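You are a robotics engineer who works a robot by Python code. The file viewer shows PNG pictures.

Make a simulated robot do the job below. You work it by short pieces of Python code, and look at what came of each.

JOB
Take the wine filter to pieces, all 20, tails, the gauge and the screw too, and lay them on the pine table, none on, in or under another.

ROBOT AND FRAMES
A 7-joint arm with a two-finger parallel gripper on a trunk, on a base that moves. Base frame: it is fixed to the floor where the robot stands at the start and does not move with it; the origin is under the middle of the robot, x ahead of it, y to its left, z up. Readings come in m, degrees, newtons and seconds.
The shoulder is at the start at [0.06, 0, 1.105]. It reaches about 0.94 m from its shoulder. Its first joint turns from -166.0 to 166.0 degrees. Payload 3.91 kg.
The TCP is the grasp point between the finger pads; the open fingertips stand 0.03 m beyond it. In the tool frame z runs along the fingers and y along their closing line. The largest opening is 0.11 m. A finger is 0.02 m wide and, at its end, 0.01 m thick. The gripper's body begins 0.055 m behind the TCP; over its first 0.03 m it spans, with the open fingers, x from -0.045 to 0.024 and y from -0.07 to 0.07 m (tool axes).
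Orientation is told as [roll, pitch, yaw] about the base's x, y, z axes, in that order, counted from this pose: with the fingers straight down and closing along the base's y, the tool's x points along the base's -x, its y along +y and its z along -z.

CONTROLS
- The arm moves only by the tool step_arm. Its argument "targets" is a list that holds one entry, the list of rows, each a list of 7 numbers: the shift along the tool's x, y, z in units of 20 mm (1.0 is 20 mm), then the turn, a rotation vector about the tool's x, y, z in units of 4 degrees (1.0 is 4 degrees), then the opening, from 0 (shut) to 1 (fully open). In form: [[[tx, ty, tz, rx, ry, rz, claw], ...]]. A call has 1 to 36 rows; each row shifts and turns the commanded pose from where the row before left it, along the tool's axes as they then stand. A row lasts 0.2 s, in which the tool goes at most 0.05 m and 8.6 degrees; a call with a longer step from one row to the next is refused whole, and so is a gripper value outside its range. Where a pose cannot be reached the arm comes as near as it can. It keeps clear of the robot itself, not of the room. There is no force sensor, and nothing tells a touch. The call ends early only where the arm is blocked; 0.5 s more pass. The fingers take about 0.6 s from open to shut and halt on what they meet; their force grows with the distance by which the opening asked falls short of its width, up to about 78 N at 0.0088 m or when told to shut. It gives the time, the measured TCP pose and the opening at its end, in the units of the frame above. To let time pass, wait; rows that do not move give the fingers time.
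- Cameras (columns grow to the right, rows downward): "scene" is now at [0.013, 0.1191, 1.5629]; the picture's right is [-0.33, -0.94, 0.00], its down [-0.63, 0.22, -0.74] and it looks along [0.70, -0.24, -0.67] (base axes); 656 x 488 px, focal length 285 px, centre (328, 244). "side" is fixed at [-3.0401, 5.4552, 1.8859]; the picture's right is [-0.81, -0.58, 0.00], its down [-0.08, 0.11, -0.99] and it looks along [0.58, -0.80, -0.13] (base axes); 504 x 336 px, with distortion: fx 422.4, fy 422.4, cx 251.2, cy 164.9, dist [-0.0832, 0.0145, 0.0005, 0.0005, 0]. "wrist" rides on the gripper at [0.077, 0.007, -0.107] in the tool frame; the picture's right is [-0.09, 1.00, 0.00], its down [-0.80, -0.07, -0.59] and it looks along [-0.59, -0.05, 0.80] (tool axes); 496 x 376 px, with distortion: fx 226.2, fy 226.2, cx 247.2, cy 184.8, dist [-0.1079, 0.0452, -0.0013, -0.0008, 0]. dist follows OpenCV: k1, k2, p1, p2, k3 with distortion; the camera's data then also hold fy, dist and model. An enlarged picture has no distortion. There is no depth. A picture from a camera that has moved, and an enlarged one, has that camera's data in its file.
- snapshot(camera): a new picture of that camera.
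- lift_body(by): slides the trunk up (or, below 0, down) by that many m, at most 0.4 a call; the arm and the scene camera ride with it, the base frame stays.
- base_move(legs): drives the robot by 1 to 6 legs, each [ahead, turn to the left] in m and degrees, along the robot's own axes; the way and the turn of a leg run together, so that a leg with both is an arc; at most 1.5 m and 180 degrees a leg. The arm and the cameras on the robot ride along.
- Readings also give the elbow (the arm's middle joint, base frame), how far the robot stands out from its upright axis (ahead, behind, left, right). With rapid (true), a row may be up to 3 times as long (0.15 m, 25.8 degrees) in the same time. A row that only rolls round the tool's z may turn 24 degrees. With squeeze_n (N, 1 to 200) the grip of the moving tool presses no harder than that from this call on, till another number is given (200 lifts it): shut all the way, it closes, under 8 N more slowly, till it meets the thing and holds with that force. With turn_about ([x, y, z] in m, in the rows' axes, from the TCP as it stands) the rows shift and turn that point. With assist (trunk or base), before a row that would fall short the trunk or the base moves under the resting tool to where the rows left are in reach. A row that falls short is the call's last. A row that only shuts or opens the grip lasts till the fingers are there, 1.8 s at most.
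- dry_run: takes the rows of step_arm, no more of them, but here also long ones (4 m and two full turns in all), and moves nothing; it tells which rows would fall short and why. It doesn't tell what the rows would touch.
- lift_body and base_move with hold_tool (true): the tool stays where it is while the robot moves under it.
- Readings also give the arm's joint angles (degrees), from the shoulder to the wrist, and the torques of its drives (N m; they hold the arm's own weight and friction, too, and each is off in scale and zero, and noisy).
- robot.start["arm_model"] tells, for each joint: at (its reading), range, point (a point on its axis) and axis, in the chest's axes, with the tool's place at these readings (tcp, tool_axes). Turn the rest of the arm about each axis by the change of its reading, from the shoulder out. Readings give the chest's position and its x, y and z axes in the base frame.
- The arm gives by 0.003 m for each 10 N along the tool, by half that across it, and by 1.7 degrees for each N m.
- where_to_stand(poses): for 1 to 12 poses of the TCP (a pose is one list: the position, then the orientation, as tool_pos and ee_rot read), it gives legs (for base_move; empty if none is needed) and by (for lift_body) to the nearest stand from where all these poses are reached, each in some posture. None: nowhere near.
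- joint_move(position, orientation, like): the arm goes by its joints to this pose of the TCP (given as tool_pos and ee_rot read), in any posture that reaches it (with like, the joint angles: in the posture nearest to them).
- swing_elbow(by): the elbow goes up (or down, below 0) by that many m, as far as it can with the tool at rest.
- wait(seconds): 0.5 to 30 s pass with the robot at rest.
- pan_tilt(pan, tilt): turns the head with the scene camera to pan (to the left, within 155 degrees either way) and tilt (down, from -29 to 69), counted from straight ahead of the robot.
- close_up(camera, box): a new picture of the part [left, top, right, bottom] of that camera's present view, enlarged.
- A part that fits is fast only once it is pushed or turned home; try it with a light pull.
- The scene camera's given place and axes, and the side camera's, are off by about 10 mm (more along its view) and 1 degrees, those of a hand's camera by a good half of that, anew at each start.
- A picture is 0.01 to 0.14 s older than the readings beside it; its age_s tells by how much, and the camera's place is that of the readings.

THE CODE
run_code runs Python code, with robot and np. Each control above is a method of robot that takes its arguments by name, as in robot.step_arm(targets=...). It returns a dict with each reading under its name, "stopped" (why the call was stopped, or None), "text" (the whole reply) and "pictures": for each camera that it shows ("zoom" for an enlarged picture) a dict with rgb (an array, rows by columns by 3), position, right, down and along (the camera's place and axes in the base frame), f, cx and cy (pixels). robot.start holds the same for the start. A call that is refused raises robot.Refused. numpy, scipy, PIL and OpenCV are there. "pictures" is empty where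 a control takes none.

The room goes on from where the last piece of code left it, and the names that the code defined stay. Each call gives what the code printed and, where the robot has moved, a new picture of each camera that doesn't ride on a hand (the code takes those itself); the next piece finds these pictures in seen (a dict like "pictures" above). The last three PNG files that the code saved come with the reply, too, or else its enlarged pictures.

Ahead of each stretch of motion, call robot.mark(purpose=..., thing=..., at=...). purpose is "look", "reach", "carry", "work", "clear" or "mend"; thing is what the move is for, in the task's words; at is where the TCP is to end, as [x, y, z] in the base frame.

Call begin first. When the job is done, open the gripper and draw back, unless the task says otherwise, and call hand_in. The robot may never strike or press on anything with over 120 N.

Request:
begin()

```text
The code runs in /workdir/runs/start0.
clock: 0.0
tool_pos: [0.4553, -0.0631, 1.1036]
ee_rot: [0.0, 0.0, 0.0]
opening: 0.1103
joint angles: [5.9, 8.1, -3.6, 116.5, 0.6, 55.3, -9.8]
joint torques: [1.32, -11.53, 1.55, -9.03, 0.14, 0.06, 0.03]
elbow: [0.1497, -0.012, 1.4779]
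trunk travel left (down, up): [-0.55, 0.06]
robot x, y, heading: [-0.0009, -0.0022, -0.0]
stands out: [0.506, 0.25, 0.258, 0.258]
chest position: [-0.0012, 0.0022, 1.1043]
chest axes: [[1.0, 0.0, 0.0], [0.0, 1.0, -0.0001], [0.0, 0.0001, 1.0]]
head pan, tilt: [-19.1, 42.2]
at 0 s; pictures: scene, side
```

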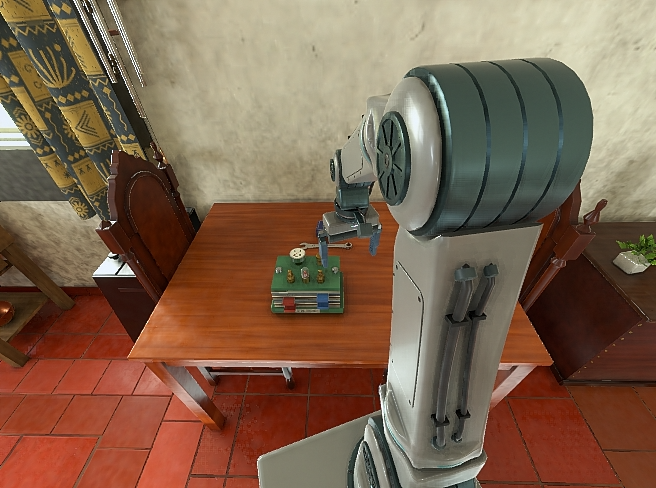

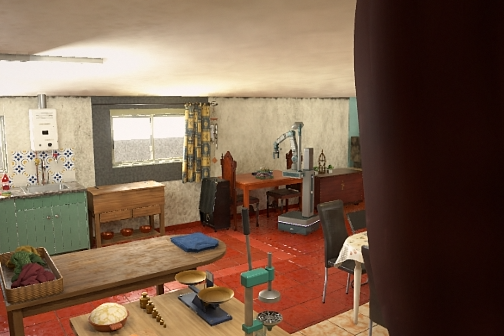

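```python
import json
print({k:v for k,v in robot.start.items() if k not in ('pictures',)})
from PIL import Image
def save(p,n): Image.fromarray(p['rgb']).save(n)
r=robot.close_up(camera='scene',box=[255,230,365,320])
z=r['pictures']['zoom']; print({k:v for k,v in z.items() if k!='rgb'}, z['rgb'].shape)
save(z,'a.png')
r=robot.snapshot(camera='wrist'); w=r['pictures']['wrist']; save(w,'b.png');print({k:v for k,v in w.items() if k!='rgb'})
r=robot.close_up(camera='side',box=[225,140,325,215]); save(r['pictures']['zoom'],'c.png')
```

```text
{'stopped': None, 'text': 'clock: 0.0\ntool_pos: [0.4553, -0.0631, 1.1036]\nee_rot: [0.0, 0.0, 0.0]\nopening: 0.1103\njoint angles: [5.9, 8.1, -3.6, 116.5, 0.6, 55.3, -9.8]\njoint torques: [1.32, -11.53, 1.55, -9.03, 0.14, 0.06, 0.03]\nelbow: [0.1497, -0.012, 1.4779]\ntrunk travel left (down, up): [-0.55, 0.06]\nrobot x, y, heading: [-0.0009, -0.0022, -0.0]\nstands out: [0.506, 0.25, 0.258, 0.258]\nchest position: [-0.0012, 0.0022, 1.1043]\nchest axes: [[1.0, 0.0, 0.0], [0.0, 1.0, -0.0001], [0.0, 0.0001, 1.0]]\nhead pan, tilt: [-19.1, 42.2]', 'clock': 0.0, 'tool_pos': [0.4553, -0.0631, 1.1036], 'ee_rot': [0.0, 0.0, 0.0], 'opening': 0.1103, 'joint angles': [5.9, 8.1, -3.6, 116.5, 0.6, 55.3, -9.8], 'joint torques': [1.32, -11.53, 1.55, -9.03, 0.14, 0.06, 0.03], 'elbow': [0.1497, -0.012, 1.4779], 'trunk travel left (down, up)': [-0.55, 0.06], 'robot x, y, heading': [-0.0009, -0.0022, -0.0], 'stands out': [0.506, 0.25, 0.258, 0.258], 'chest position': [-0.0012, 0.0022, 1.1043], 'chest axes': [[1.0, 0.0, 0.0], [0.0, 1.0, -0.0001], [0.0, 0.0001, 1.0]], 'head pan, tilt': [-19.1, 42.2], 'arm_model': {'at': [5.88, 8.13, -3.56, 116.54, 0.62, 55.34, -9.76], 'range': [[-164.0, 164.0], [-84.0, 118.0], [-147.0, 147.0], [2.0, 147.0], [-164.0, 164.0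], [-115.0, 115.0], [-172.0, 172.0]], 'point': [[0.06, -0.0001, -0.1599], [0.06, -0.0001, 0.0001], [0.076, -0.0017, 0.1129], [0.1503, -0.0118, 0.3709], [0.2624, -0.0306, 0.3383], [0.4553, -0.0638, 0.203], [0.4553, -0.0638, 0.133]], 'axis': [[0.0, 0.0001, -1.0], [0.1025, 0.9947, 0.0001], [0.1406, -0.0146, 0.99], [0.1635, 0.9865, -0.0087], [0.8108, -0.1394, -0.5685], [0.1695, 0.9855, 0.0001], [0.0001, 0.0001, -1.0]], 'slides': [False, False, False, False, False, False, False], 'tcp': [0.4553, -0.0638, -0.002], 'tool_axes': [[-1.0, 0.0, -0.0001], [0.0, 1.0, 0.0001], [0.0001, 0.0001, -1.0]]}}
{'position': array([0.013 , 0.1191, 1.5629]), 'right': array([-3.274e-01, -9.449e-01,  1.000e-04]), 'down': array([-0.6347,  0.2199, -0.7408]), 'along': array([ 0.7   , -0.2426, -0.6717]), 'f': 1542.9, 'cx': 425.6, 'cy': 75.9, 'age_s': 0.046} (488, 656, 3)
{'position': array([ 0.3774, -0.0581,  1.2094]), 'right': array([0.0888, 0.996 , 0.0013]), 'down': array([ 0.8016, -0.0722,  0.5935]), 'along': array([ 0.5913, -0.0517, -0.8048]), 'f': 226.2, 'cx': 247.2, 'cy': 184.8, 'fy': 226.2, 'dist': array([-0.1079,  0.0452, -0.0013, -0.0008,  0.    ]), 'model': 'radial', 'age_s': 0.046}
at 0 s; pictures: a.png, b.png, c.png
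```

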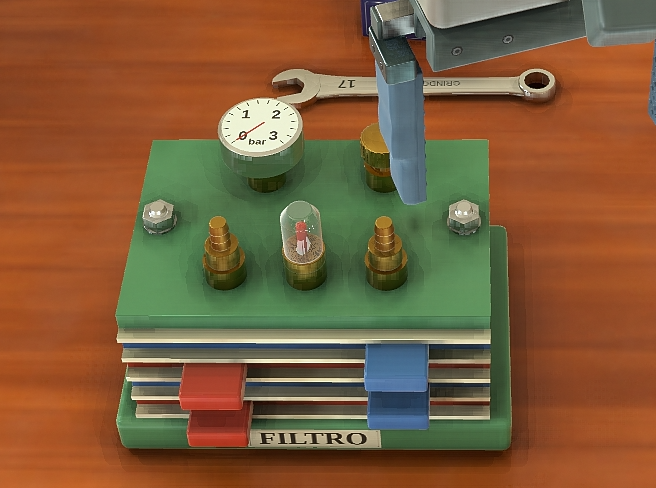

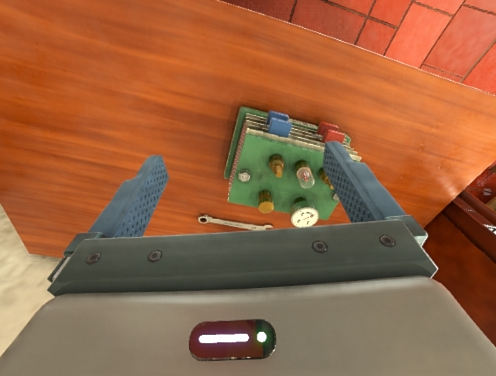

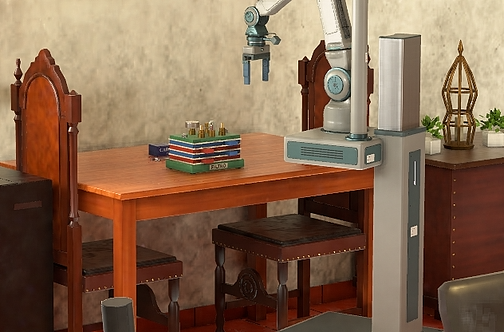

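```python
r=robot.close_up(camera='wrist',box=[215,95,375,235]); z=r['pictures']['zoom']; save(z,'a.png'); wz0=z;print({k:v for k,v in z.items() if k!='rgb'}, z['rgb'].shape)
r=robot.close_up(camera='side',box=[250,157,280,180]); save(r['pictures']['zoom'],'b.png')
r=robot.close_up(camera='scene',box=[265,255,350,320]); z=r['pictures']['zoom'];sz0=z;print({k:v for k,v in z.items() if k!='rgb'}, z['rgb'].shape)
Image.fromarray(z['rgb']).resize((1312,976),Image.LANCZOS).save('c.png')
```

```text
{'position': array([ 0.3774, -0.0581,  1.2094]), 'right': array([0.0888, 0.996 , 0.0013]), 'down': array([ 0.8016, -0.0722,  0.5935]), 'along': array([ 0.5913, -0.0517, -0.8048]), 'f': 581.4, 'cx': 118.0, 'cy': 240.8, 'age_s': 0.046} (375, 496, 3)
{'position': array([0.013 , 0.1191, 1.5629]), 'right': array([-3.274e-01, -9.449e-01,  1.000e-04]), 'down': array([-0.6347,  0.2199, -0.7408]), 'along': array([ 0.7   , -0.2426, -0.6717]), 'f': 2136.4, 'cx': 481.9, 'cy': -82.6, 'age_s': 0.046} (488, 656, 3)
at 0 s; pictures: a.png, b.png, c.png
```

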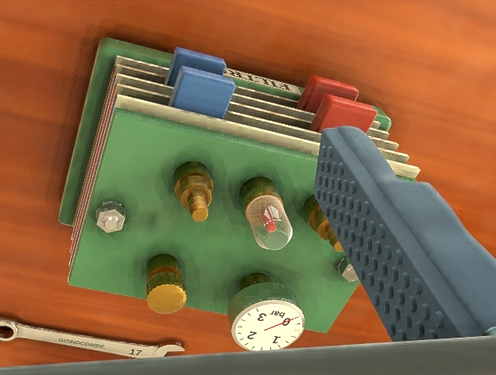

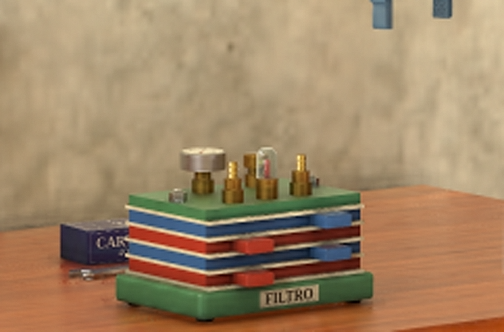

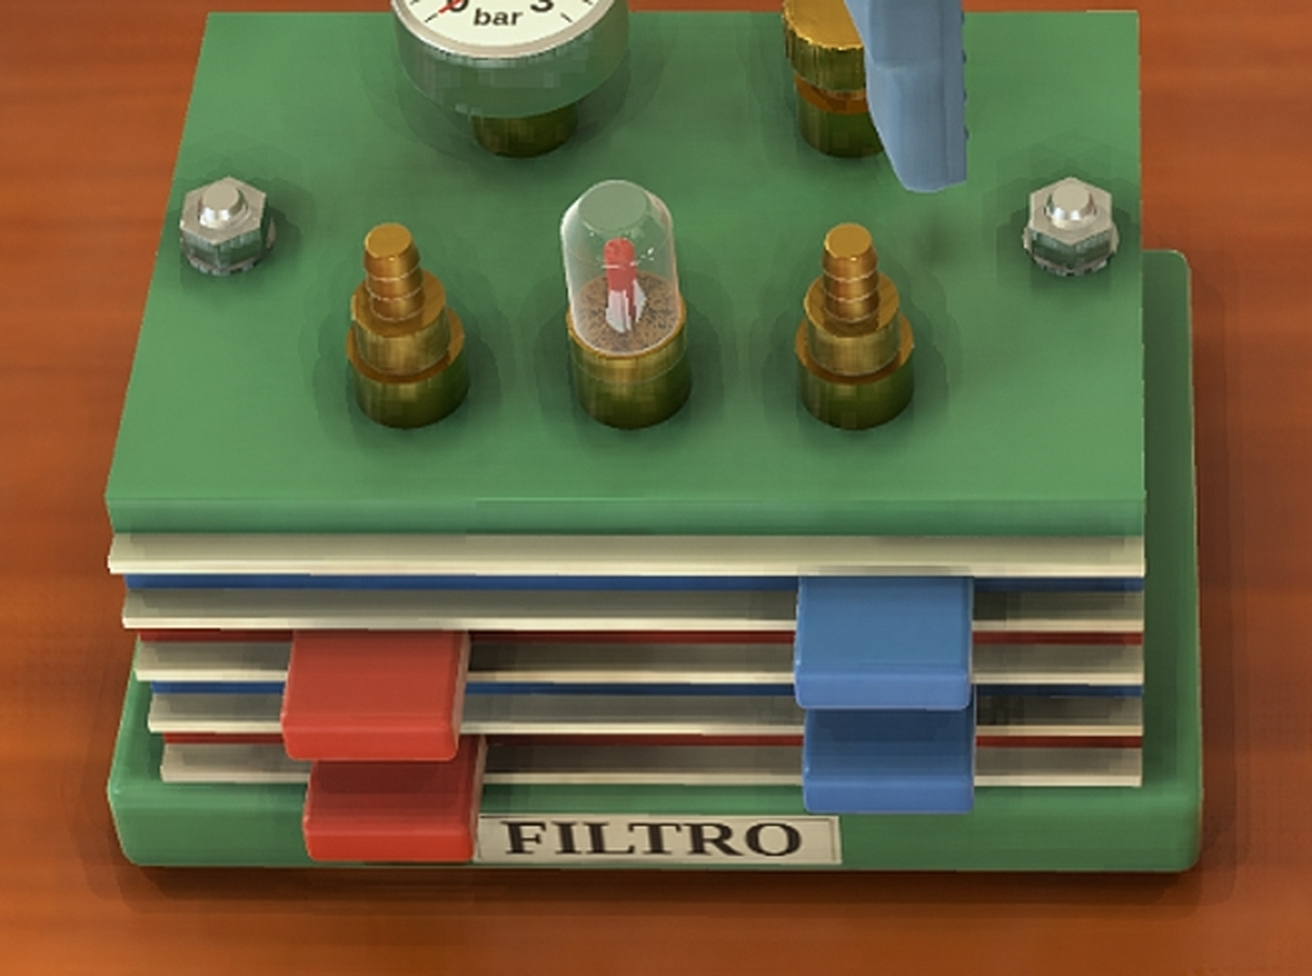

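```python
import cv2
from scipy.spatial.transform import Rotation as Rot
from scipy.optimize import least_squares
np.set_printoptions(precision=4,suppress=True,linewidth=160)
def ray(p,u,v):
    if 'dist' in p and p.get('dist') is not None:
        K=np.array([[p['f'],0,p['cx']],[0,p.get('fy',p['f']),p['cy']],[0,0,1]])
        x,y=cv2.undistortPoints(np.array([[[u,v]]],float),K,np.array(p['dist'],float))[0,0]
    else: x,y=(u-p['cx'])/p['f'],(v-p['cy'])/p['f']
    d=p['along']+x*p['right']+y*p['down']; return np.array(p['position']),d/np.linalg.norm(d)
def proj(p,X):
    X=np.atleast_2d(X)-p['position']; z=X@p['along']; x=X@p['right']/z; y=X@p['down']/z
    if 'dist' in p:
        k1,k2,p1,p2,k3=p['dist']; r2=x*x+y*y; s=1+k1*r2+k2*r2*r2
        x,y=x*s+2*p1*x*y+p2*(r2+2*x*x),y*s+p1*(r2+2*y*y)+2*p2*x*y
    return np.c_[p['cx']+p['f']*x,p['cy']+p.get('fy',p['f'])*y]
def tri(obs):
    A=np.zeros((3,3));b=np.zeros(3);rs=[ray(*o) for o in obs]
    for o,d in rs: M=np.eye(3)-np.outer(d,d);A+=M;b+=M@o
    X=np.linalg.solve(A,b); return X,[np.linalg.norm(np.cross(X-o,d)) for o,d in rs]
def onz(p,u,v,z):
    o,d=ray(p,u,v); return o+d*(z-o[2])/d[2]
sz1=robot.close_up(camera='scene',box=[255,230,365,320])['pictures']['zoom']
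P={'nutR':((464,209),(112,217)),'tailR':((384,221),(199,214)),'glass':((301,208),(274,236)),'gauge':((261,125),(267,325)),
'topNR':((491,316),(114,108)),'topFR':((489,140),(68,285)),'topFL':((152,140),(328,333)),'ring':((538,80),(5,329)),'blueNR':((428,373),(181,66)),'blueNL':((364,373),(234,78)),'baseNR':((511,420),(104,38))}
for k,(a,b) in P.items(): print(k,*tri([(sz1,*a),(wz0,*b)]))
S=robot.start['pictures']['scene']
for uv in [(128,357),(553,364),(214,203),(400,203),(521,305)]:
    print(uv,[onz(S,*uv,z) for z in (0.74,0.76)])
```

```text
nutR [ 0.5325 -0.0779  0.9703] [np.float64(0.005599569144192922), np.float64(0.005599569144192802)]
tailR [ 0.5303 -0.0349  0.978 ] [np.float64(0.004235055093468911), np.float64(0.0042350550934688435)]
glass [0.5478 0.0024 0.9802] [np.float64(0.0015875303178621404), np.float64(0.0015875303178624618)]
gauge [0.6168 0.0051 0.9746] [np.float64(0.0006122172420846205), np.float64(0.0006122172420846261)]
topNR [ 0.4939 -0.0764  0.9272] [np.float64(0.007875818820532794), np.float64(0.007875818820532714)]
topFR [ 0.5496 -0.0989  0.9989] [np.float64(0.005151699423097649), np.float64(0.005151699423097829)]
topFL [0.6748 0.0595 0.9277] [np.float64(0.00016561662337468889), np.float64(0.00016561662337463253)]
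ring [ 0.5041 -0.1059  1.0757] [np.float64(0.002438499302526934), np.float64(0.0024384993025269503)]
blueNR [ 0.4825 -0.0389  0.9086] [np.float64(0.006544158534401496), np.float64(0.0065441585344014775)]
blueNL [ 0.4931 -0.0092  0.9074] [np.float64(0.0046563511608669434), np.float64(0.0046563511608667925)]
baseNR [ 0.4826 -0.0841  0.8457] [np.float64(0.00981930445083086), np.float64(0.009819304450830738)]
(128, 357) [array([0.5907, 0.5525, 0.74  ]), array([0.5766, 0.542 , 0.76  ])]
(553, 364) [array([ 0.1581, -0.631 ,  0.74  ]), array([ 0.1546, -0.6128,  0.76  ])]
(214, 203) [array([1.3567, 0.2709, 0.74  ]), array([1.324 , 0.2672, 0.76  ])]
(400, 203) [array([ 1.0451, -0.6286,  0.74  ]), array([ 1.0201, -0.6104,  0.76  ])]
(521, 305) [array([ 0.3518, -0.7096,  0.74  ]), array([ 0.3436, -0.6894,  0.76  ])]
at 0 s; pictures: 008_zoom.png
```

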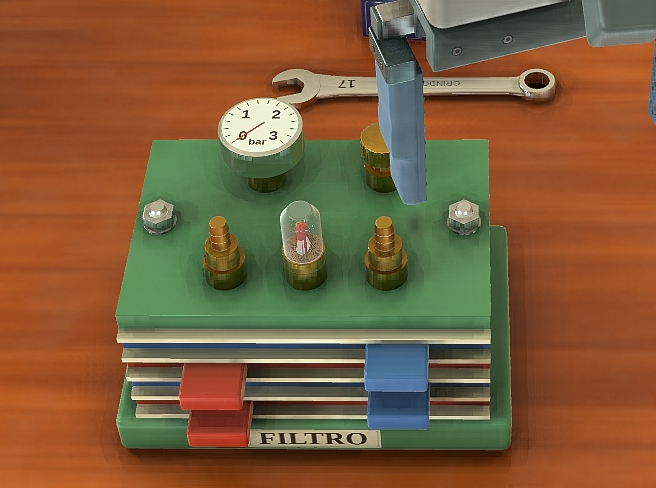

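```python
r=robot.close_up(camera='side',box=[240,140,300,185]); dz=r['pictures']['zoom']; print({k:v for k,v in dz.items() if k!='rgb'})
Image.fromarray(dz['rgb']).resize((1512,1008),Image.LANCZOS).save('a.png')
tcp=np.array(robot.start['tool_pos'])
print(proj(dz,[tcp+[0,0.06,-0.03],tcp+[0,-0.06,-0.03]])*3)
r=robot.close_up(camera='scene',box=[300,205,400,280]); sz2=r['pictures']['zoom']
Image.fromarray(sz2['rgb']).resize((1312,976),Image.LANCZOS).save('b.png')
print(proj(sz2,[tcp+[0,0.06,-0.03],tcp+[0,-0.06,-0.03]])*2)
```

```text
{'position': array([-3.0401,  5.4552,  1.8859]), 'right': array([-0.8113, -0.5846,  0.    ]), 'down': array([-0.0786,  0.1091, -0.9909]), 'along': array([ 0.5793, -0.804 , -0.1345]), 'f': 3110.1, 'cx': 113.4, 'cy': 183.3, 'age_s': 0.022}
[[848.1603 456.4471]
 [939.6428 439.3548]]
[[206.8527 811.8255]
 [816.0362 658.9321]]
at 0 s; pictures: a.png, b.png
```

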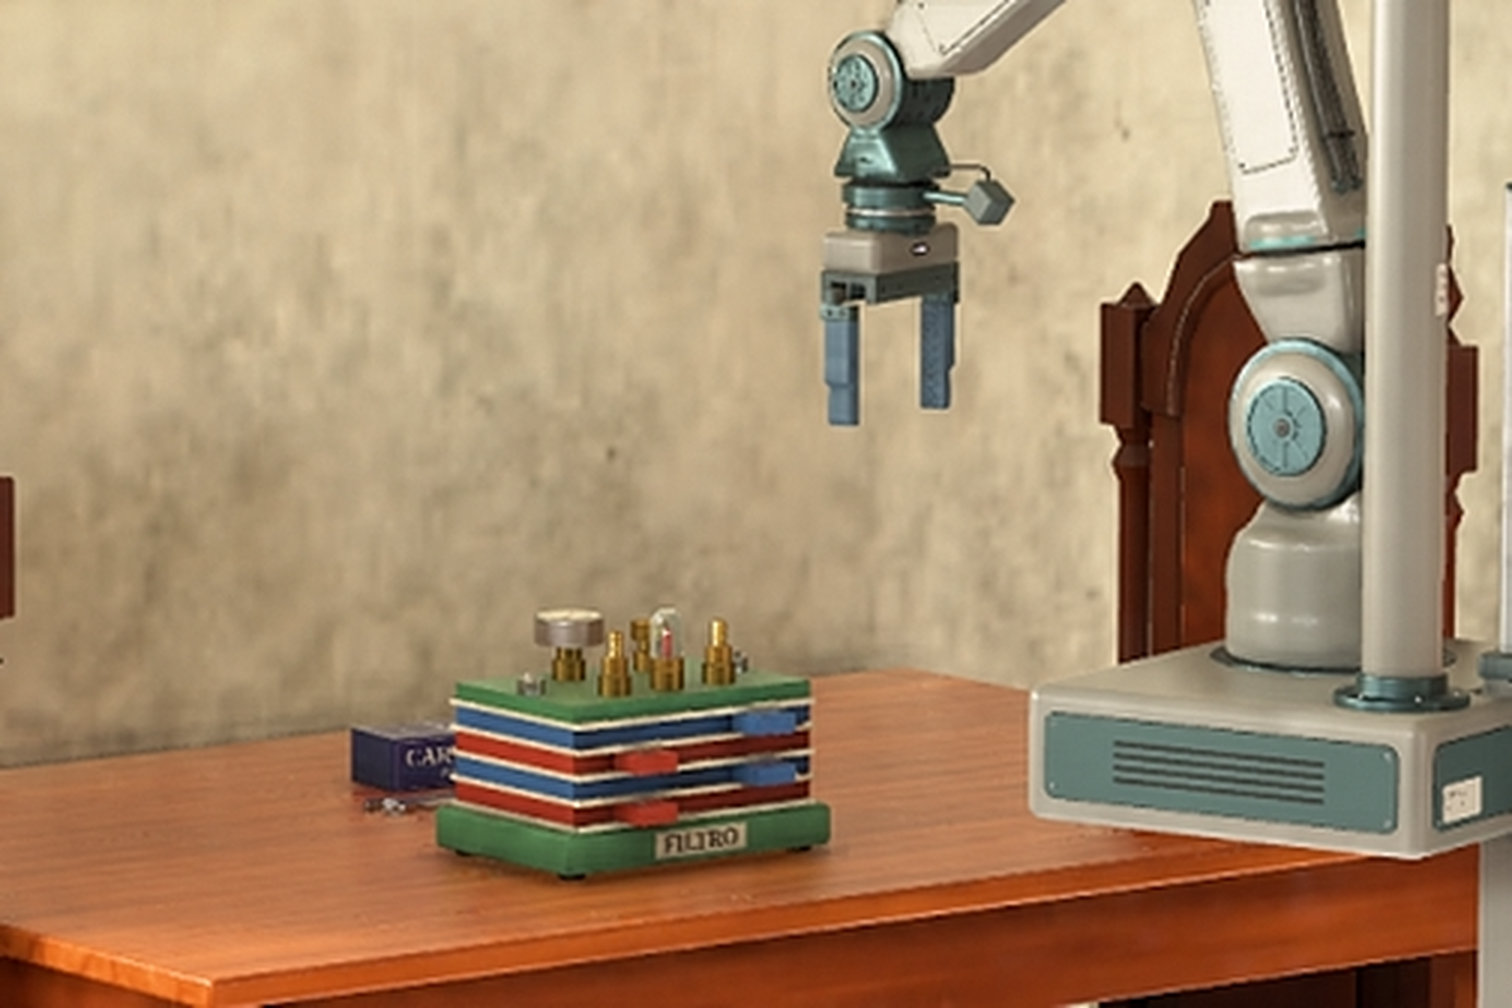

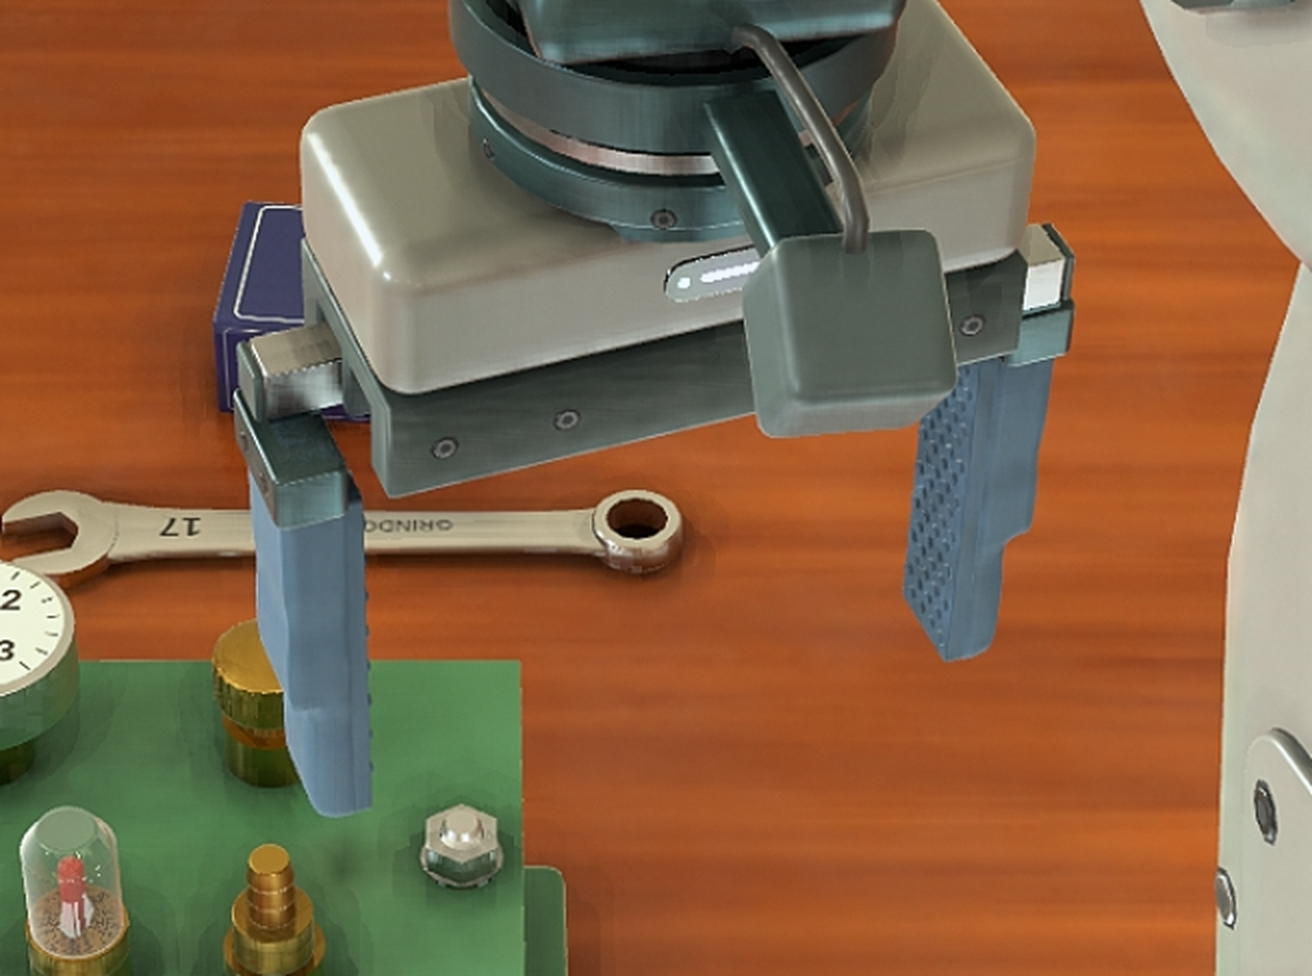

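```python
def sd(u,v): return (dz,(u+4)/3,(v+32)/3)
for k,a,b in [('tailR',(717,620),(199,214)),('glass',(667,610),(274,236)),('gauge',(569,614),(267,325)),('screw',(643,622),(166,298)),('topNR',(809,679),(114,108)),('topFL',(457,684),(328,333)),('baseNR',(830,804),(104,38)),('nutR',(738,651),(112,217))]:
    print(k,*tri([sd(*a),(wz0,*b)]))
Sc=dict(S); Sc['cx']+=120/13.1; Sc['cy']-=22/13.1
print(tri([sd(212,981),(Sc,128,357)]))
print(tri([sd(572,880),(Sc,275,313)]))
```

```text
tailR [ 0.5747 -0.0263  0.9216] [np.float64(0.001160930681759871), np.float64(0.0011609306817599026)]
glass [0.588  0.0169 0.9322] [np.float64(0.0018908997889816733), np.float64(0.0018908997889815955)]
gauge [0.6707 0.0196 0.9227] [np.float64(0.0014430290621809487), np.float64(0.001443029062180772)]
screw [ 0.6517 -0.0479  0.9102] [np.float64(0.0021443300213403425), np.float64(0.0021443300213397714)]
topNR [ 0.5239 -0.0716  0.8778] [np.float64(0.0028571026595646375), np.float64(0.0028571026595649567)]
topFL [0.7276 0.0802 0.8766] [np.float64(0.0010639824916346549), np.float64(0.001063982491634632)]
baseNR [ 0.5089 -0.0776  0.7885] [np.float64(0.003036966604313937), np.float64(0.003036966604313821)]
nutR [ 0.5924 -0.0804  0.8913] [np.float64(0.0009824023871201695), np.float64(0.0009824023871197176)]
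(array([0.5832, 0.5694, 0.7521]), [np.float64(0.0018037717620954944), np.float64(0.0018037717620955416)])
(array([0.5901, 0.136 , 0.7569]), [np.float64(0.0010001655871483884), np.float64(0.0010001655871480686)])
at 0 s; pictures: none, as the robot has not moved
```

```python
R0=np.diag([-1.,1,-1])
def Rrpy(r,p,y): return Rot.from_euler('xyz',[r,p,y],degrees=True).as_matrix()@R0
def rpy(R): return Rot.from_matrix(R@R0.T).as_euler('xyz',degrees=True)
def Rz(y): return Rrpy(0,0,y)
class St: pass
st=St(); st.p=np.array(robot.start['tool_pos']); st.R=Rrpy(*robot.start['ee_rot']); st.o=0.11; st.r=robot.start; st.log=[]
def upd(r,quiet=False):
    st.r=r; st.mp=np.array(r['tool_pos']); st.mR=Rrpy(*r['ee_rot'])
    e=(st.mp-st.p)*1000; er=np.degrees(Rot.from_matrix(st.mR@st.R.T).as_rotvec())
    st.log.append((r['clock'],st.p.copy(),st.R.copy(),r))
    if not quiet or r['stopped']:
        print('t',r['clock'],'pos',r['tool_pos'],'rot',r['ee_rot'],'open',r['opening'],'err mm',e.round(1),'deg',er.round(1),'\n   q',r['joint angles'],'tau',r['joint torques'],'STOP '+str(r['stopped']) if r['stopped'] else '')
upd(robot.start)
def poses2rows(poses,p0=None,R0_=None):
    p=st.p.copy() if p0 is None else p0; R=st.R.copy() if R0_ is None else R0_; rows=[]
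    for q,Q,o in poses:
        d=R.T@(q-p)/0.02; w=np.degrees(Rot.from_matrix(R.T@Q).as_rotvec())/4
        rows.append([*map(float,d),*map(float,w),float(np.clip(o/0.11,0,1))]); p,R=q,Q
    return rows
def plan(wps,v=0.04,w=8.0,sm=1.5):
    # wps: (pos,R,opening[,speed m/row]); None keeps the last value; corners are rounded
    P=[st.p.copy()];Q=[Rot.from_matrix(st.R)];O=[st.o];T=[0.]
    for wp in wps:
        p=P[-1] if wp[0] is None else np.array(wp[0],float); q=Q[-1] if wp[1] is None else Rot.from_matrix(wp[1]); o=O[-1] if wp[2] is None else wp[2]
        vv=wp[3] if len(wp)>3 else v
        T.append(T[-1]+max(np.linalg.norm(p-P[-1])/vv,np.degrees((Q[-1].inv()*q).magnitude())/w,abs(o-O[-1])/0.04,0.05));P.append(p);Q.append(q);O.append(o)
    from scipy.spatial.transform import Slerp
    T=np.array(T);P=np.array(P);sl=Slerp(T,Rot.concatenate(Q)); n=int(np.ceil(T[-1]+sm)); out=[]
    for i in range(1,n+1):
        t=i*(T[-1]+sm)/n; ts=np.clip(np.linspace(t-sm,t,15),0,T[-1])
        out.append((np.array([np.interp(ts,T,P[:,k]).mean() for k in range(3)]),sl(ts).mean().as_matrix(),float(np.interp(ts,T,O).mean())))
    out[-1]=(P[-1],Q[-1].as_matrix(),O[-1]); return out
def run(poses,quiet=False,**kw):
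    for i in range(0,len(poses),36):
        ch=poses[i:i+36]; r=robot.step_arm(targets=[poses2rows(ch)],**kw)
        st.p,st.R,st.o=ch[-1][0].copy(),ch[-1][1].copy(),ch[-1][2]; upd(r,quiet or i+36<len(poses))
        if r['stopped']:
            print(r['text']); st.p,st.R=st.mp.copy(),st.mR.copy(); raise RuntimeError('stopped')
    return r
def go(wps,v=0.04,w=8.0,sm=1.5,quiet=False,**kw): return run(plan(wps,v,w,sm),quiet,**kw)
def grip(o,**kw): return run([(st.p.copy(),st.R.copy(),o)],**kw)
def dry(wps,**k):
    ps=plan(wps,**k); s=max(1,int(np.ceil(len(ps)/35))); ps=ps[s-1::s]+ps[-1:]
    r=robot.dry_run(targets=[poses2rows(ps)]); print(r['text'])
views={}
def wshot(name,box=None,fn=None,scale=2):
    p=(robot.close_up(camera='wrist',box=box)['pictures']['zoom'] if box else robot.snapshot(camera='wrist')['pictures']['wrist'])
    p=dict(p); p['tp']=st.mp.copy(); p['tR']=st.mR.copy(); p['open']=st.r['opening']; views[name]=p
    if fn: 
        im=Image.fromarray(p['rgb']); im.resize((im.width*scale,im.height*scale),Image.LANCZOS).save(fn)
    return p
wz0=dict(wz0); wz0['tp']=st.mp.copy(); wz0['tR']=st.mR.copy(); views['w0']=wz0
wshot('f0',[0,0,496,376]); wshot('w0b',[215,95,375,235])
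robot.mark(purpose='reach',thing='right tail',at=[0.575,-0.026,0.94])
go([([0.56,-0.025,1.02],Rz(-18),0.06)])
wshot('f1',[100,30,400,260],'a.png',3)
wshot('r1',None,'b.png',2)
```

```text
t 0.0 pos [0.4553, -0.0631, 1.1036] rot [0.0, 0.0, 0.0] open 0.1103 err mm [0. 0. 0.] deg [0. 0. 0.] 
   q [5.9, 8.1, -3.6, 116.5, 0.6, 55.3, -9.8] tau [1.32, -11.53, 1.55, -9.03, 0.14, 0.06, 0.03] 
t 1.4 pos [0.5603, -0.0232, 1.021] rot [0.1, 0.0, -18.1] open 0.0602 err mm [0.3 1.8 1. ] deg [ 0.1 -0.  -0.1] 
   q [-0.6, 27.7, -4.3, 102.8, 2.8, 49.6, 13.3] tau [1.35, -18.01, 1.56, -8.34, 0.25, -0.01, -0.03]
at 1 s; pictures: scene, side, a.png, b.png
```

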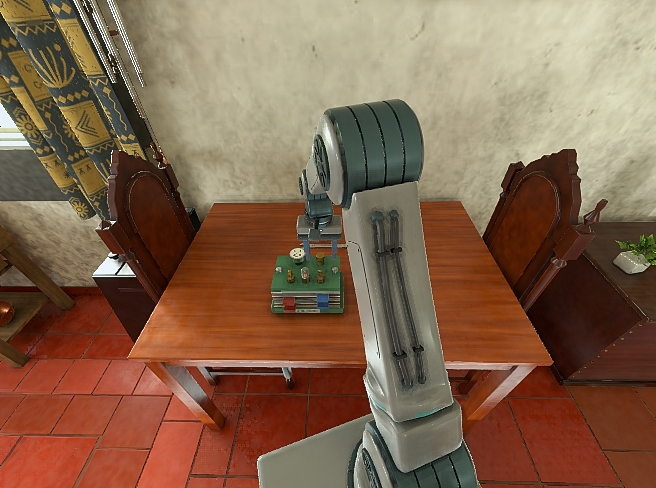

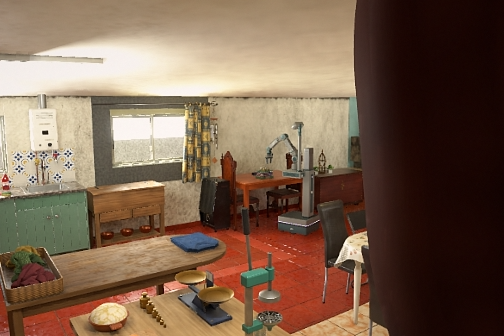

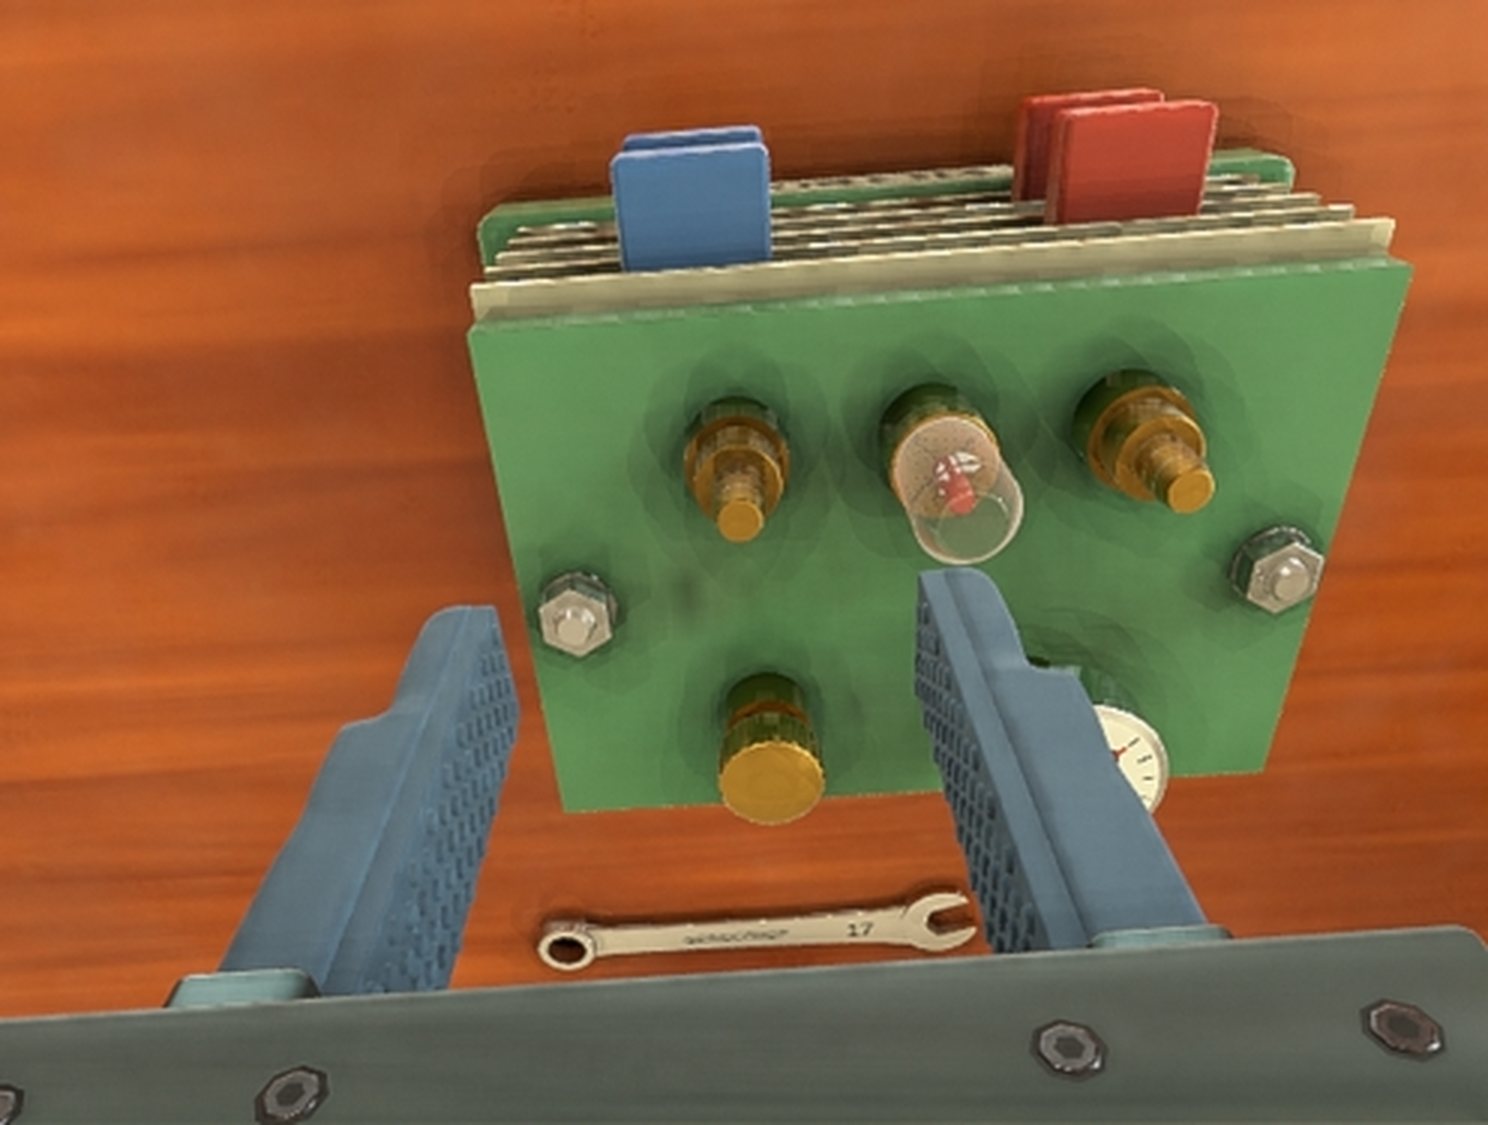

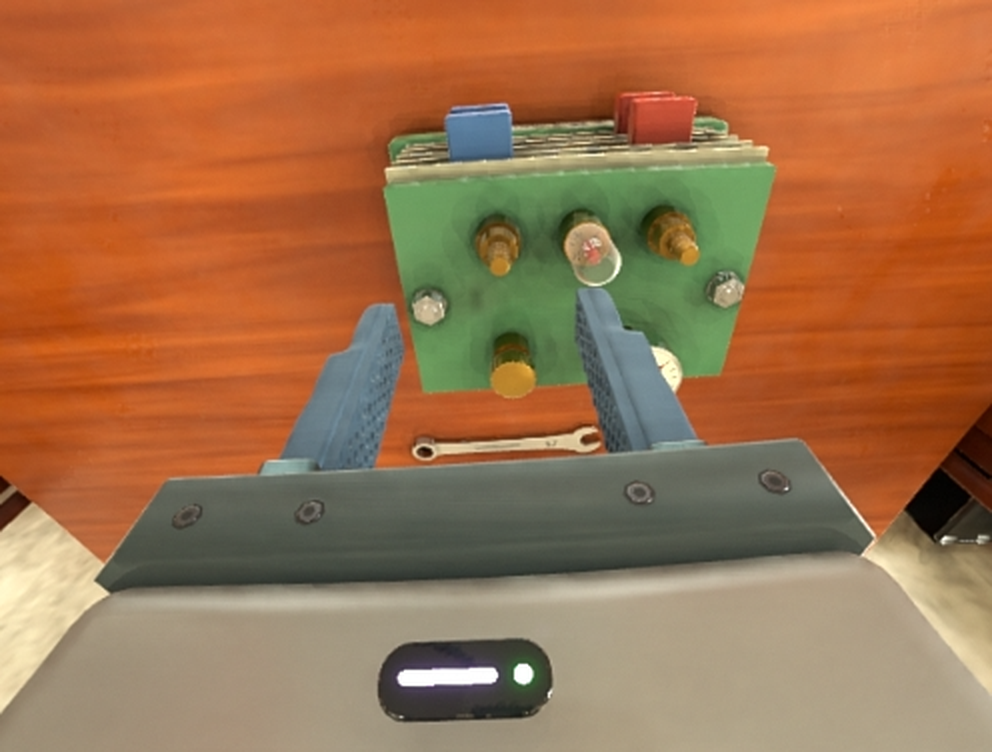

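```python
def mount(p): 
    return p['tR'].T@(p['position']-p['tp']), p['tR'].T@np.c_[p['right'],p['down'],p['along']]
for k in ['w0','f1']: print(*mount(views[k]),sep='\n')
for k in ['f0','f1']: print({a:b for a,b in views[k].items() if a in('f','cx','cy','position')})
wshot('f1a',[185,95,315,205],'a.png',3)
wshot('f1b',[270,80,400,190],'b.png',3)
Image.fromarray(views['f0']['rgb']).resize((1488,1125),Image.LANCZOS).save('c.png')
print(st.r['text'])
```

```text
[ 0.0779  0.005  -0.1058]
[[-0.0888 -0.8016 -0.5913]
 [ 0.996  -0.0722 -0.0517]
 [-0.0013 -0.5935  0.8048]]
[ 0.0771  0.0079 -0.1054]
[[-0.0895 -0.8017 -0.5911]
 [ 0.996  -0.0723 -0.0526]
 [-0.0005 -0.5934  0.8049]]
{'position': array([ 0.3774, -0.0581,  1.2094]), 'f': 211.9, 'cx': 246.4, 'cy': 183.4}
{'position': array([0.4894, 0.0081, 1.1264]), 'f': 347.4, 'cx': 242.7, 'cy': 253.0}
clock: 1.4
tool_pos: [0.5603, -0.0232, 1.021]
ee_rot: [0.1, 0.0, -18.1]
opening: 0.0602
joint angles: [-0.6, 27.7, -4.3, 102.8, 2.8, 49.6, 13.3]
joint torques: [1.35, -18.01, 1.56, -8.34, 0.25, -0.01, -0.03]
elbow: [0.2732, -0.0006, 1.4243]
joints allow a turn about the tool's z of: [210.0, -240.0]
trunk travel left (down, up): [-0.55, 0.06]
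robot x, y, heading: [-0.0009, -0.0022, -0.0]
stands out: [0.609, 0.25, 0.258, 0.258]
chest position: [-0.001, 0.002, 1.1043]
chest axes: [[1.0, 0.0001, -0.0002], [-0.0001, 1.0, 0.0001], [0.0002, -0.0001, 1.0]]
head pan, tilt: [-19.1, 42.2]
at 1 s; pictures: a.png, b.png, c.png
```

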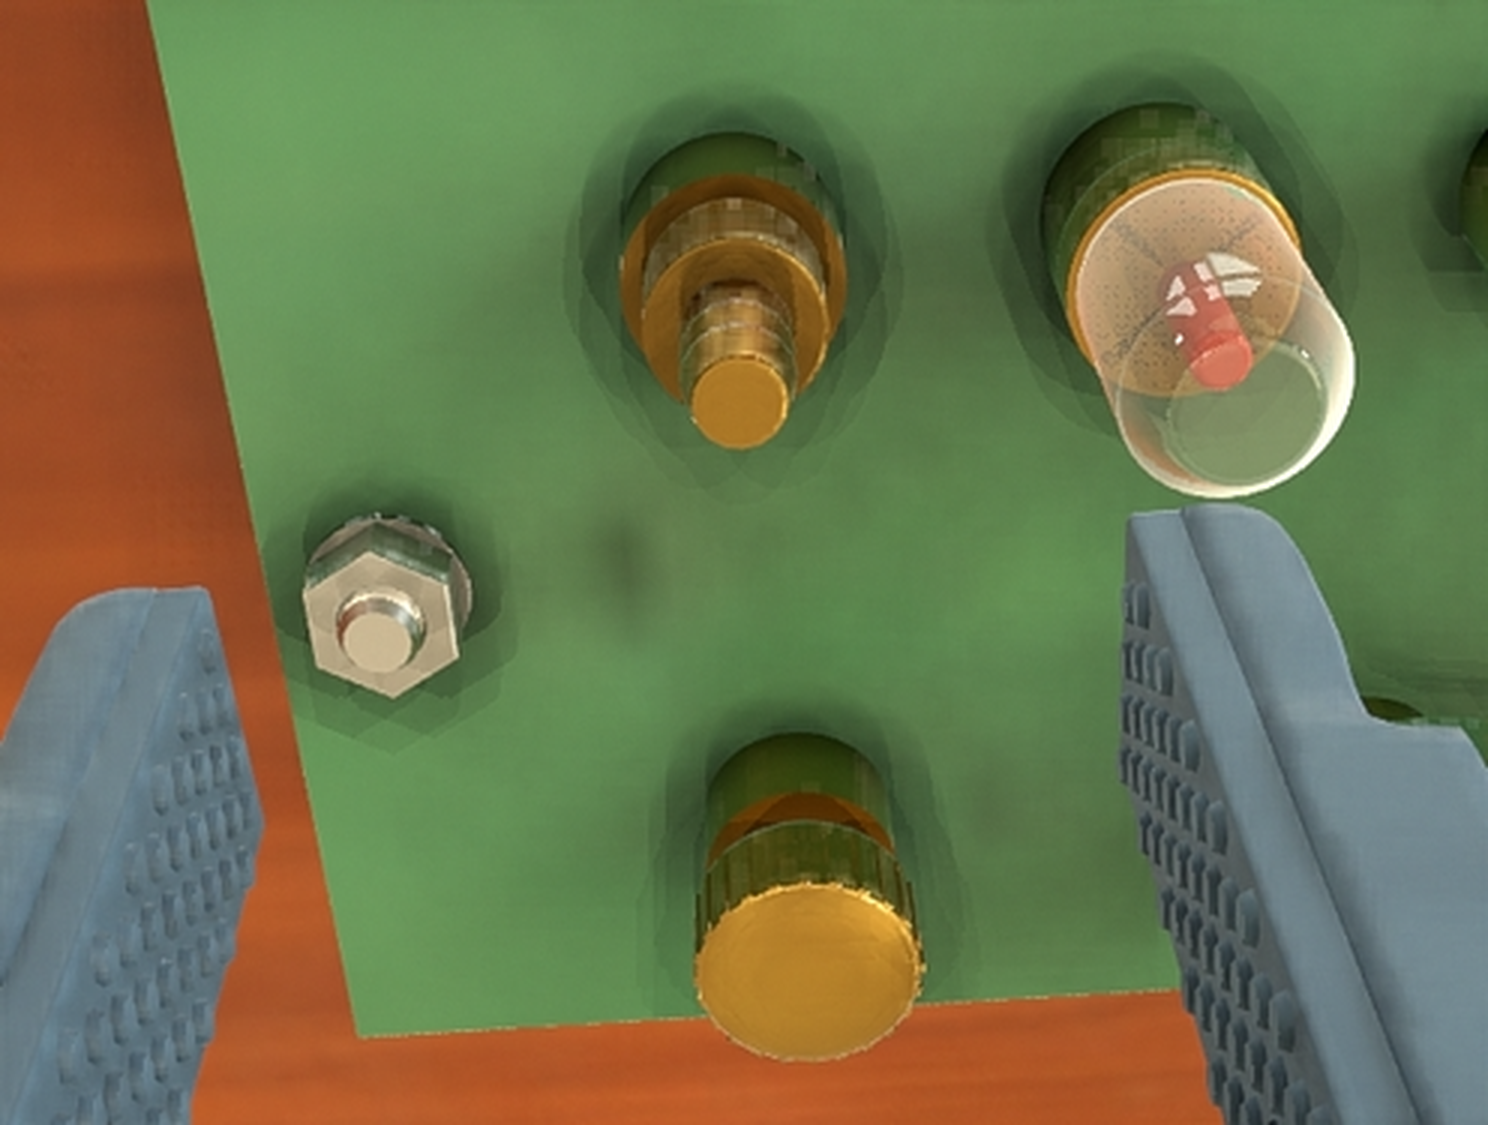

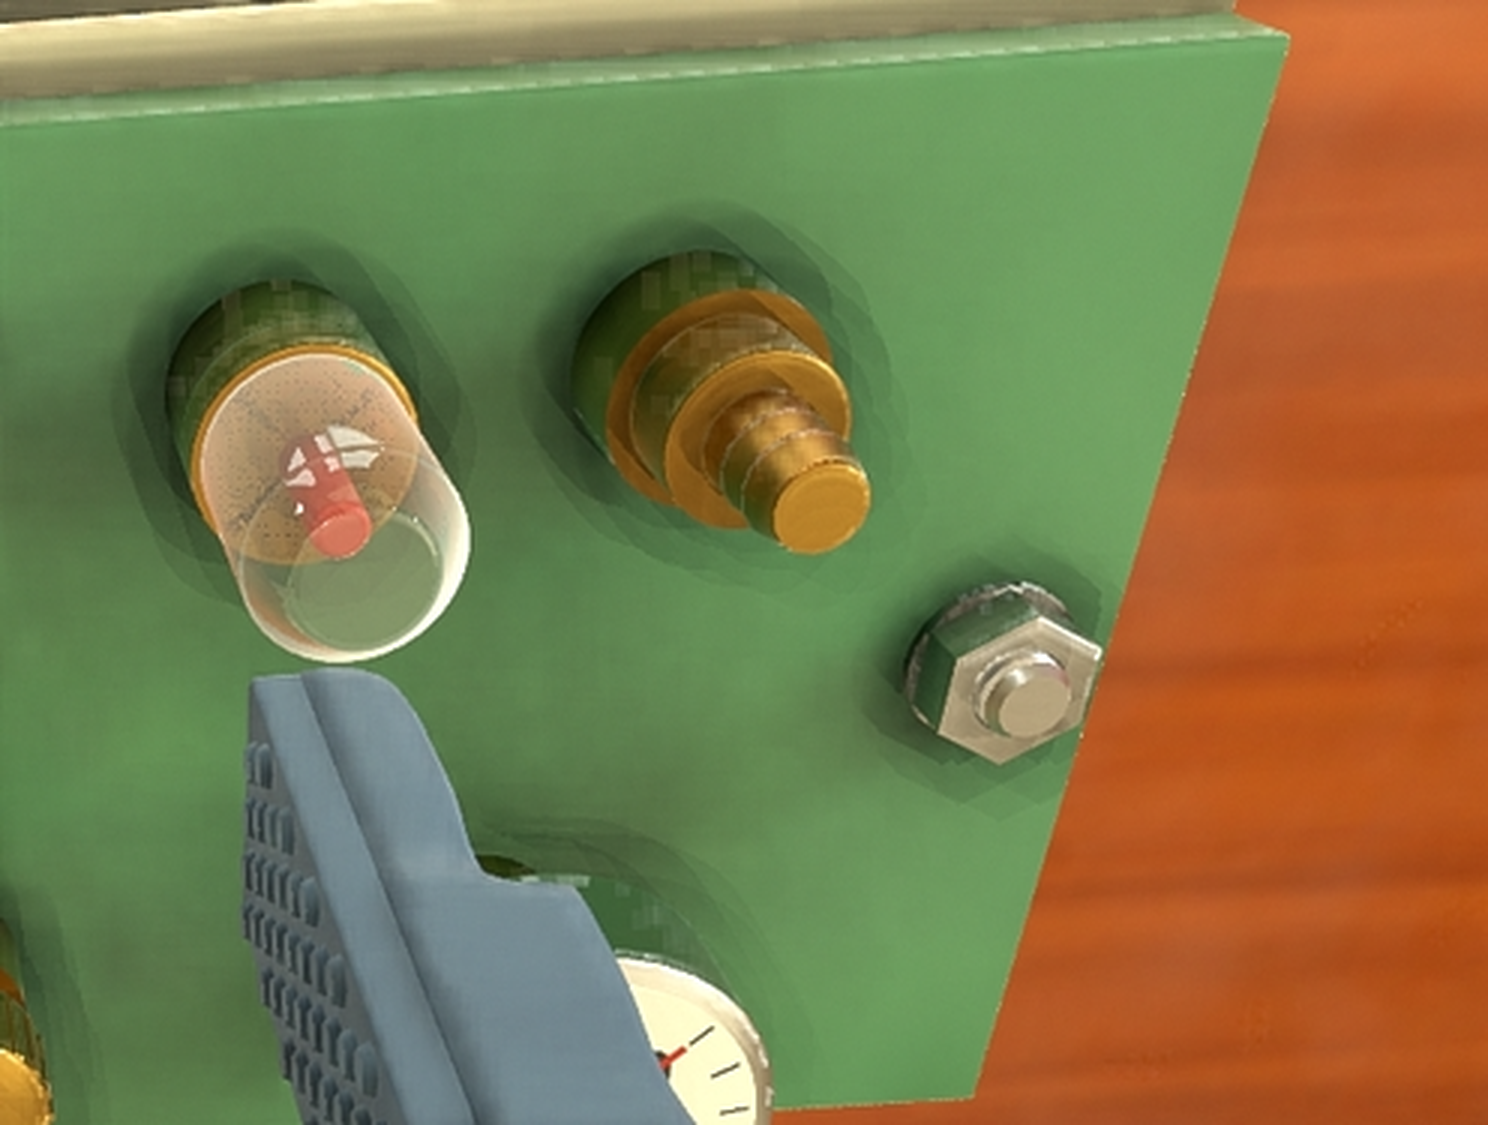

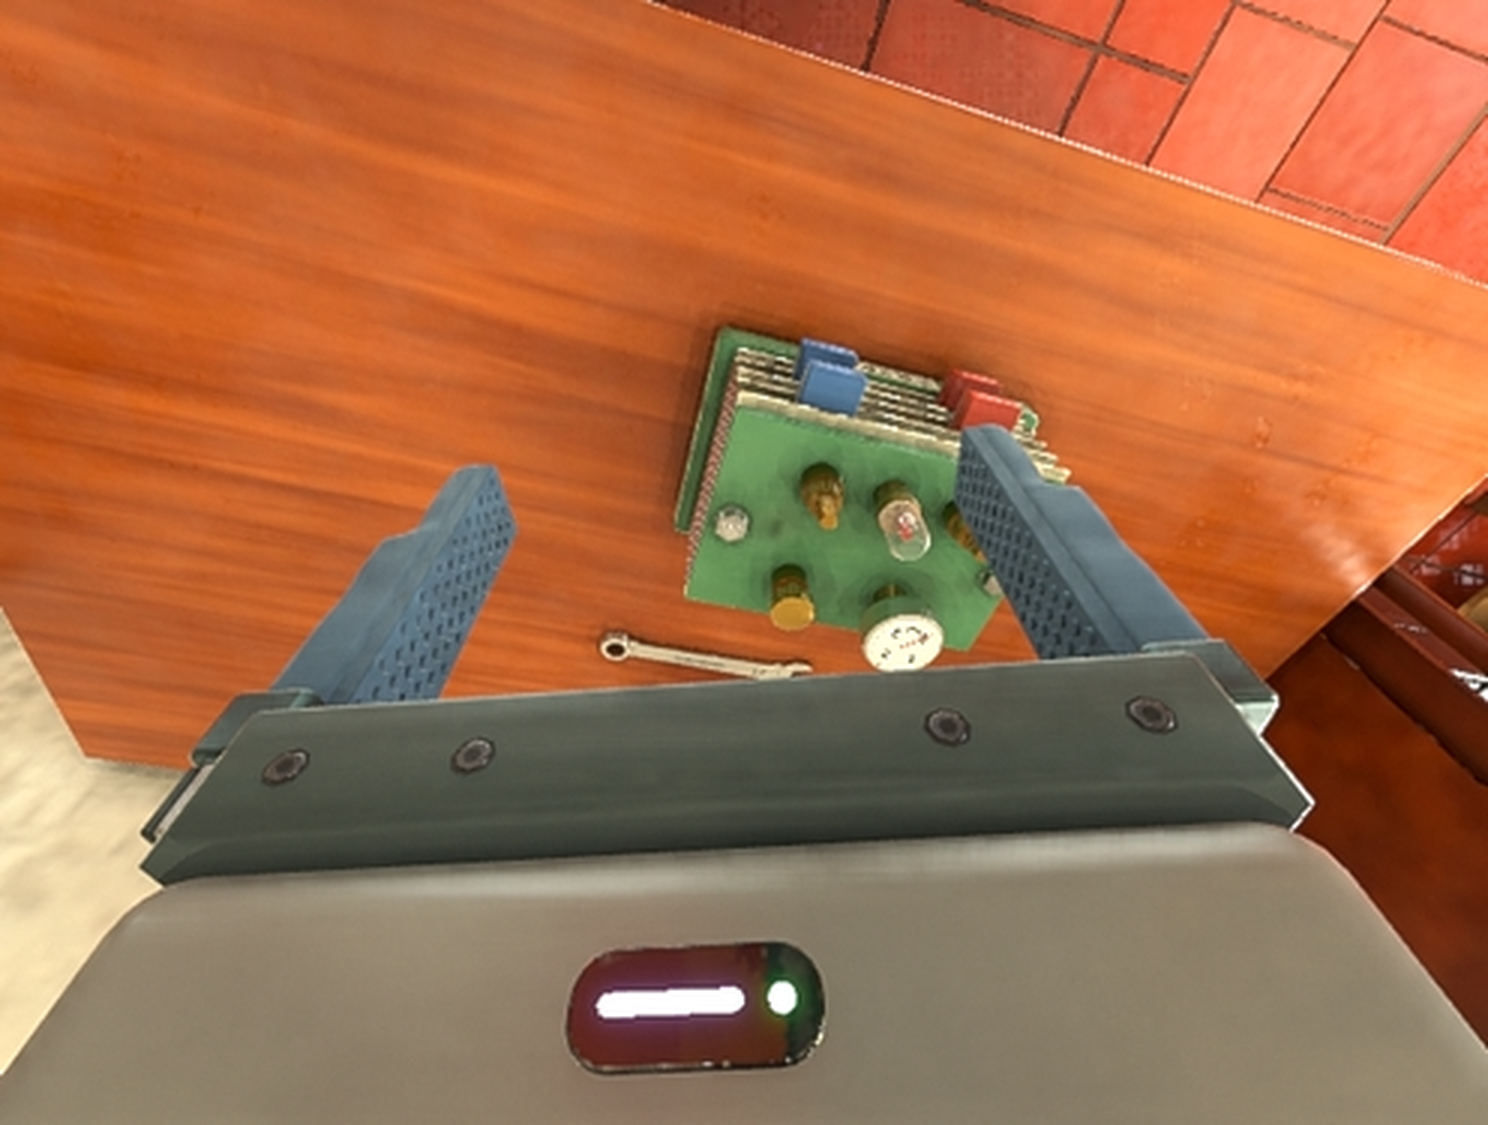

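```python
Mp0=np.array([0.077,0.007,-0.107]); MR0=Rot.from_matrix([mount(views['w0'])[1],mount(views['f1'])[1]]).mean().as_matrix()
for k in ['w0','f0','w0b']: views[k]['cp'],views[k]['cR']=st.log[0][1],st.log[0][2]; views[k]['id']=0
for k in ['f1','r1','f1a','f1b']: views[k]['cp'],views[k]['cR']=st.log[1][1],st.log[1][2]; views[k]['id']=1
def wshot(name,box=None,fn=None,scale=3):
    p=(robot.close_up(camera='wrist',box=box)['pictures']['zoom'] if box else robot.snapshot(camera='wrist')['pictures']['wrist'])
    p=dict(p); p.update(tp=st.mp.copy(),tR=st.mR.copy(),cp=st.p.copy(),cR=st.R.copy(),open=st.r['opening'],id=len(st.log)-1); views[name]=p
    if fn: up(p,fn,scale)
    return p
def up(p,fn,s=3):
    im=Image.fromarray(p['rgb']); im.resize((im.width*s,im.height*s),Image.LANCZOS).save(fn)
def px(u,v,s=3): return ((u+0.5)/s-0.5,(v+0.5)/s-0.5)
FO=[('f1a',(0.01,-0.0301,0.03),px(205,588)),('f1a',(-0.01,-0.0301,0.03),px(262,828)),('f1a',(0.01,0.0301,0.03),px(1129,516)),('f1a',(-0.01,0.0301,0.03),px(1120,775)),
('f0',(0.01,-0.0551,0.03),px(494,466)),('f0',(-0.01,-0.0551,0.03),px(516,526)),('f0',(0.01,0.0551,0.03),px(962,430)),('f0',(-0.01,0.0551,0.03),px(955,490))]
def camT(p,mp,mR,tp=np.zeros(3),tR=np.eye(3)):
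    q={k:p[k] for k in ('f','cx','cy','fy','dist','rgb') if k in p}; A=tR@mR
    q.update(position=tp+tR@mp,right=A[:,0],down=A[:,1],along=A[:,2]); return q
for n,X,uv in FO: print(n,X,np.round(uv,1),proj(camT(views[n],Mp0,MR0),np.array(X)).round(1))
up(views['w0b'],'a.png')
```

```text
f1a (0.01, -0.0301, 0.03) [ 68.  195.7] [[ 83.4 182.9]]
f1a (-0.01, -0.0301, 0.03) [ 87.  275.7] [[102.8 265.7]]
f1a (0.01, 0.0301, 0.03) [376.  171.7] [[384.5 158.2]]
f1a (-0.01, 0.0301, 0.03) [373. 258.] [[382.1 244.5]]
f0 (0.01, -0.0551, 0.03) [164.3 155. ] [[168.9 151.4]]
f0 (-0.01, -0.0551, 0.03) [171.7 175. ] [[176.7 174.3]]
f0 (0.01, 0.0551, 0.03) [320.3 143. ] [[323.7 138.7]]
f0 (-0.01, 0.0551, 0.03) [318. 163.] [[320.3 163.4]]
at 1 s; pictures: a.png
```

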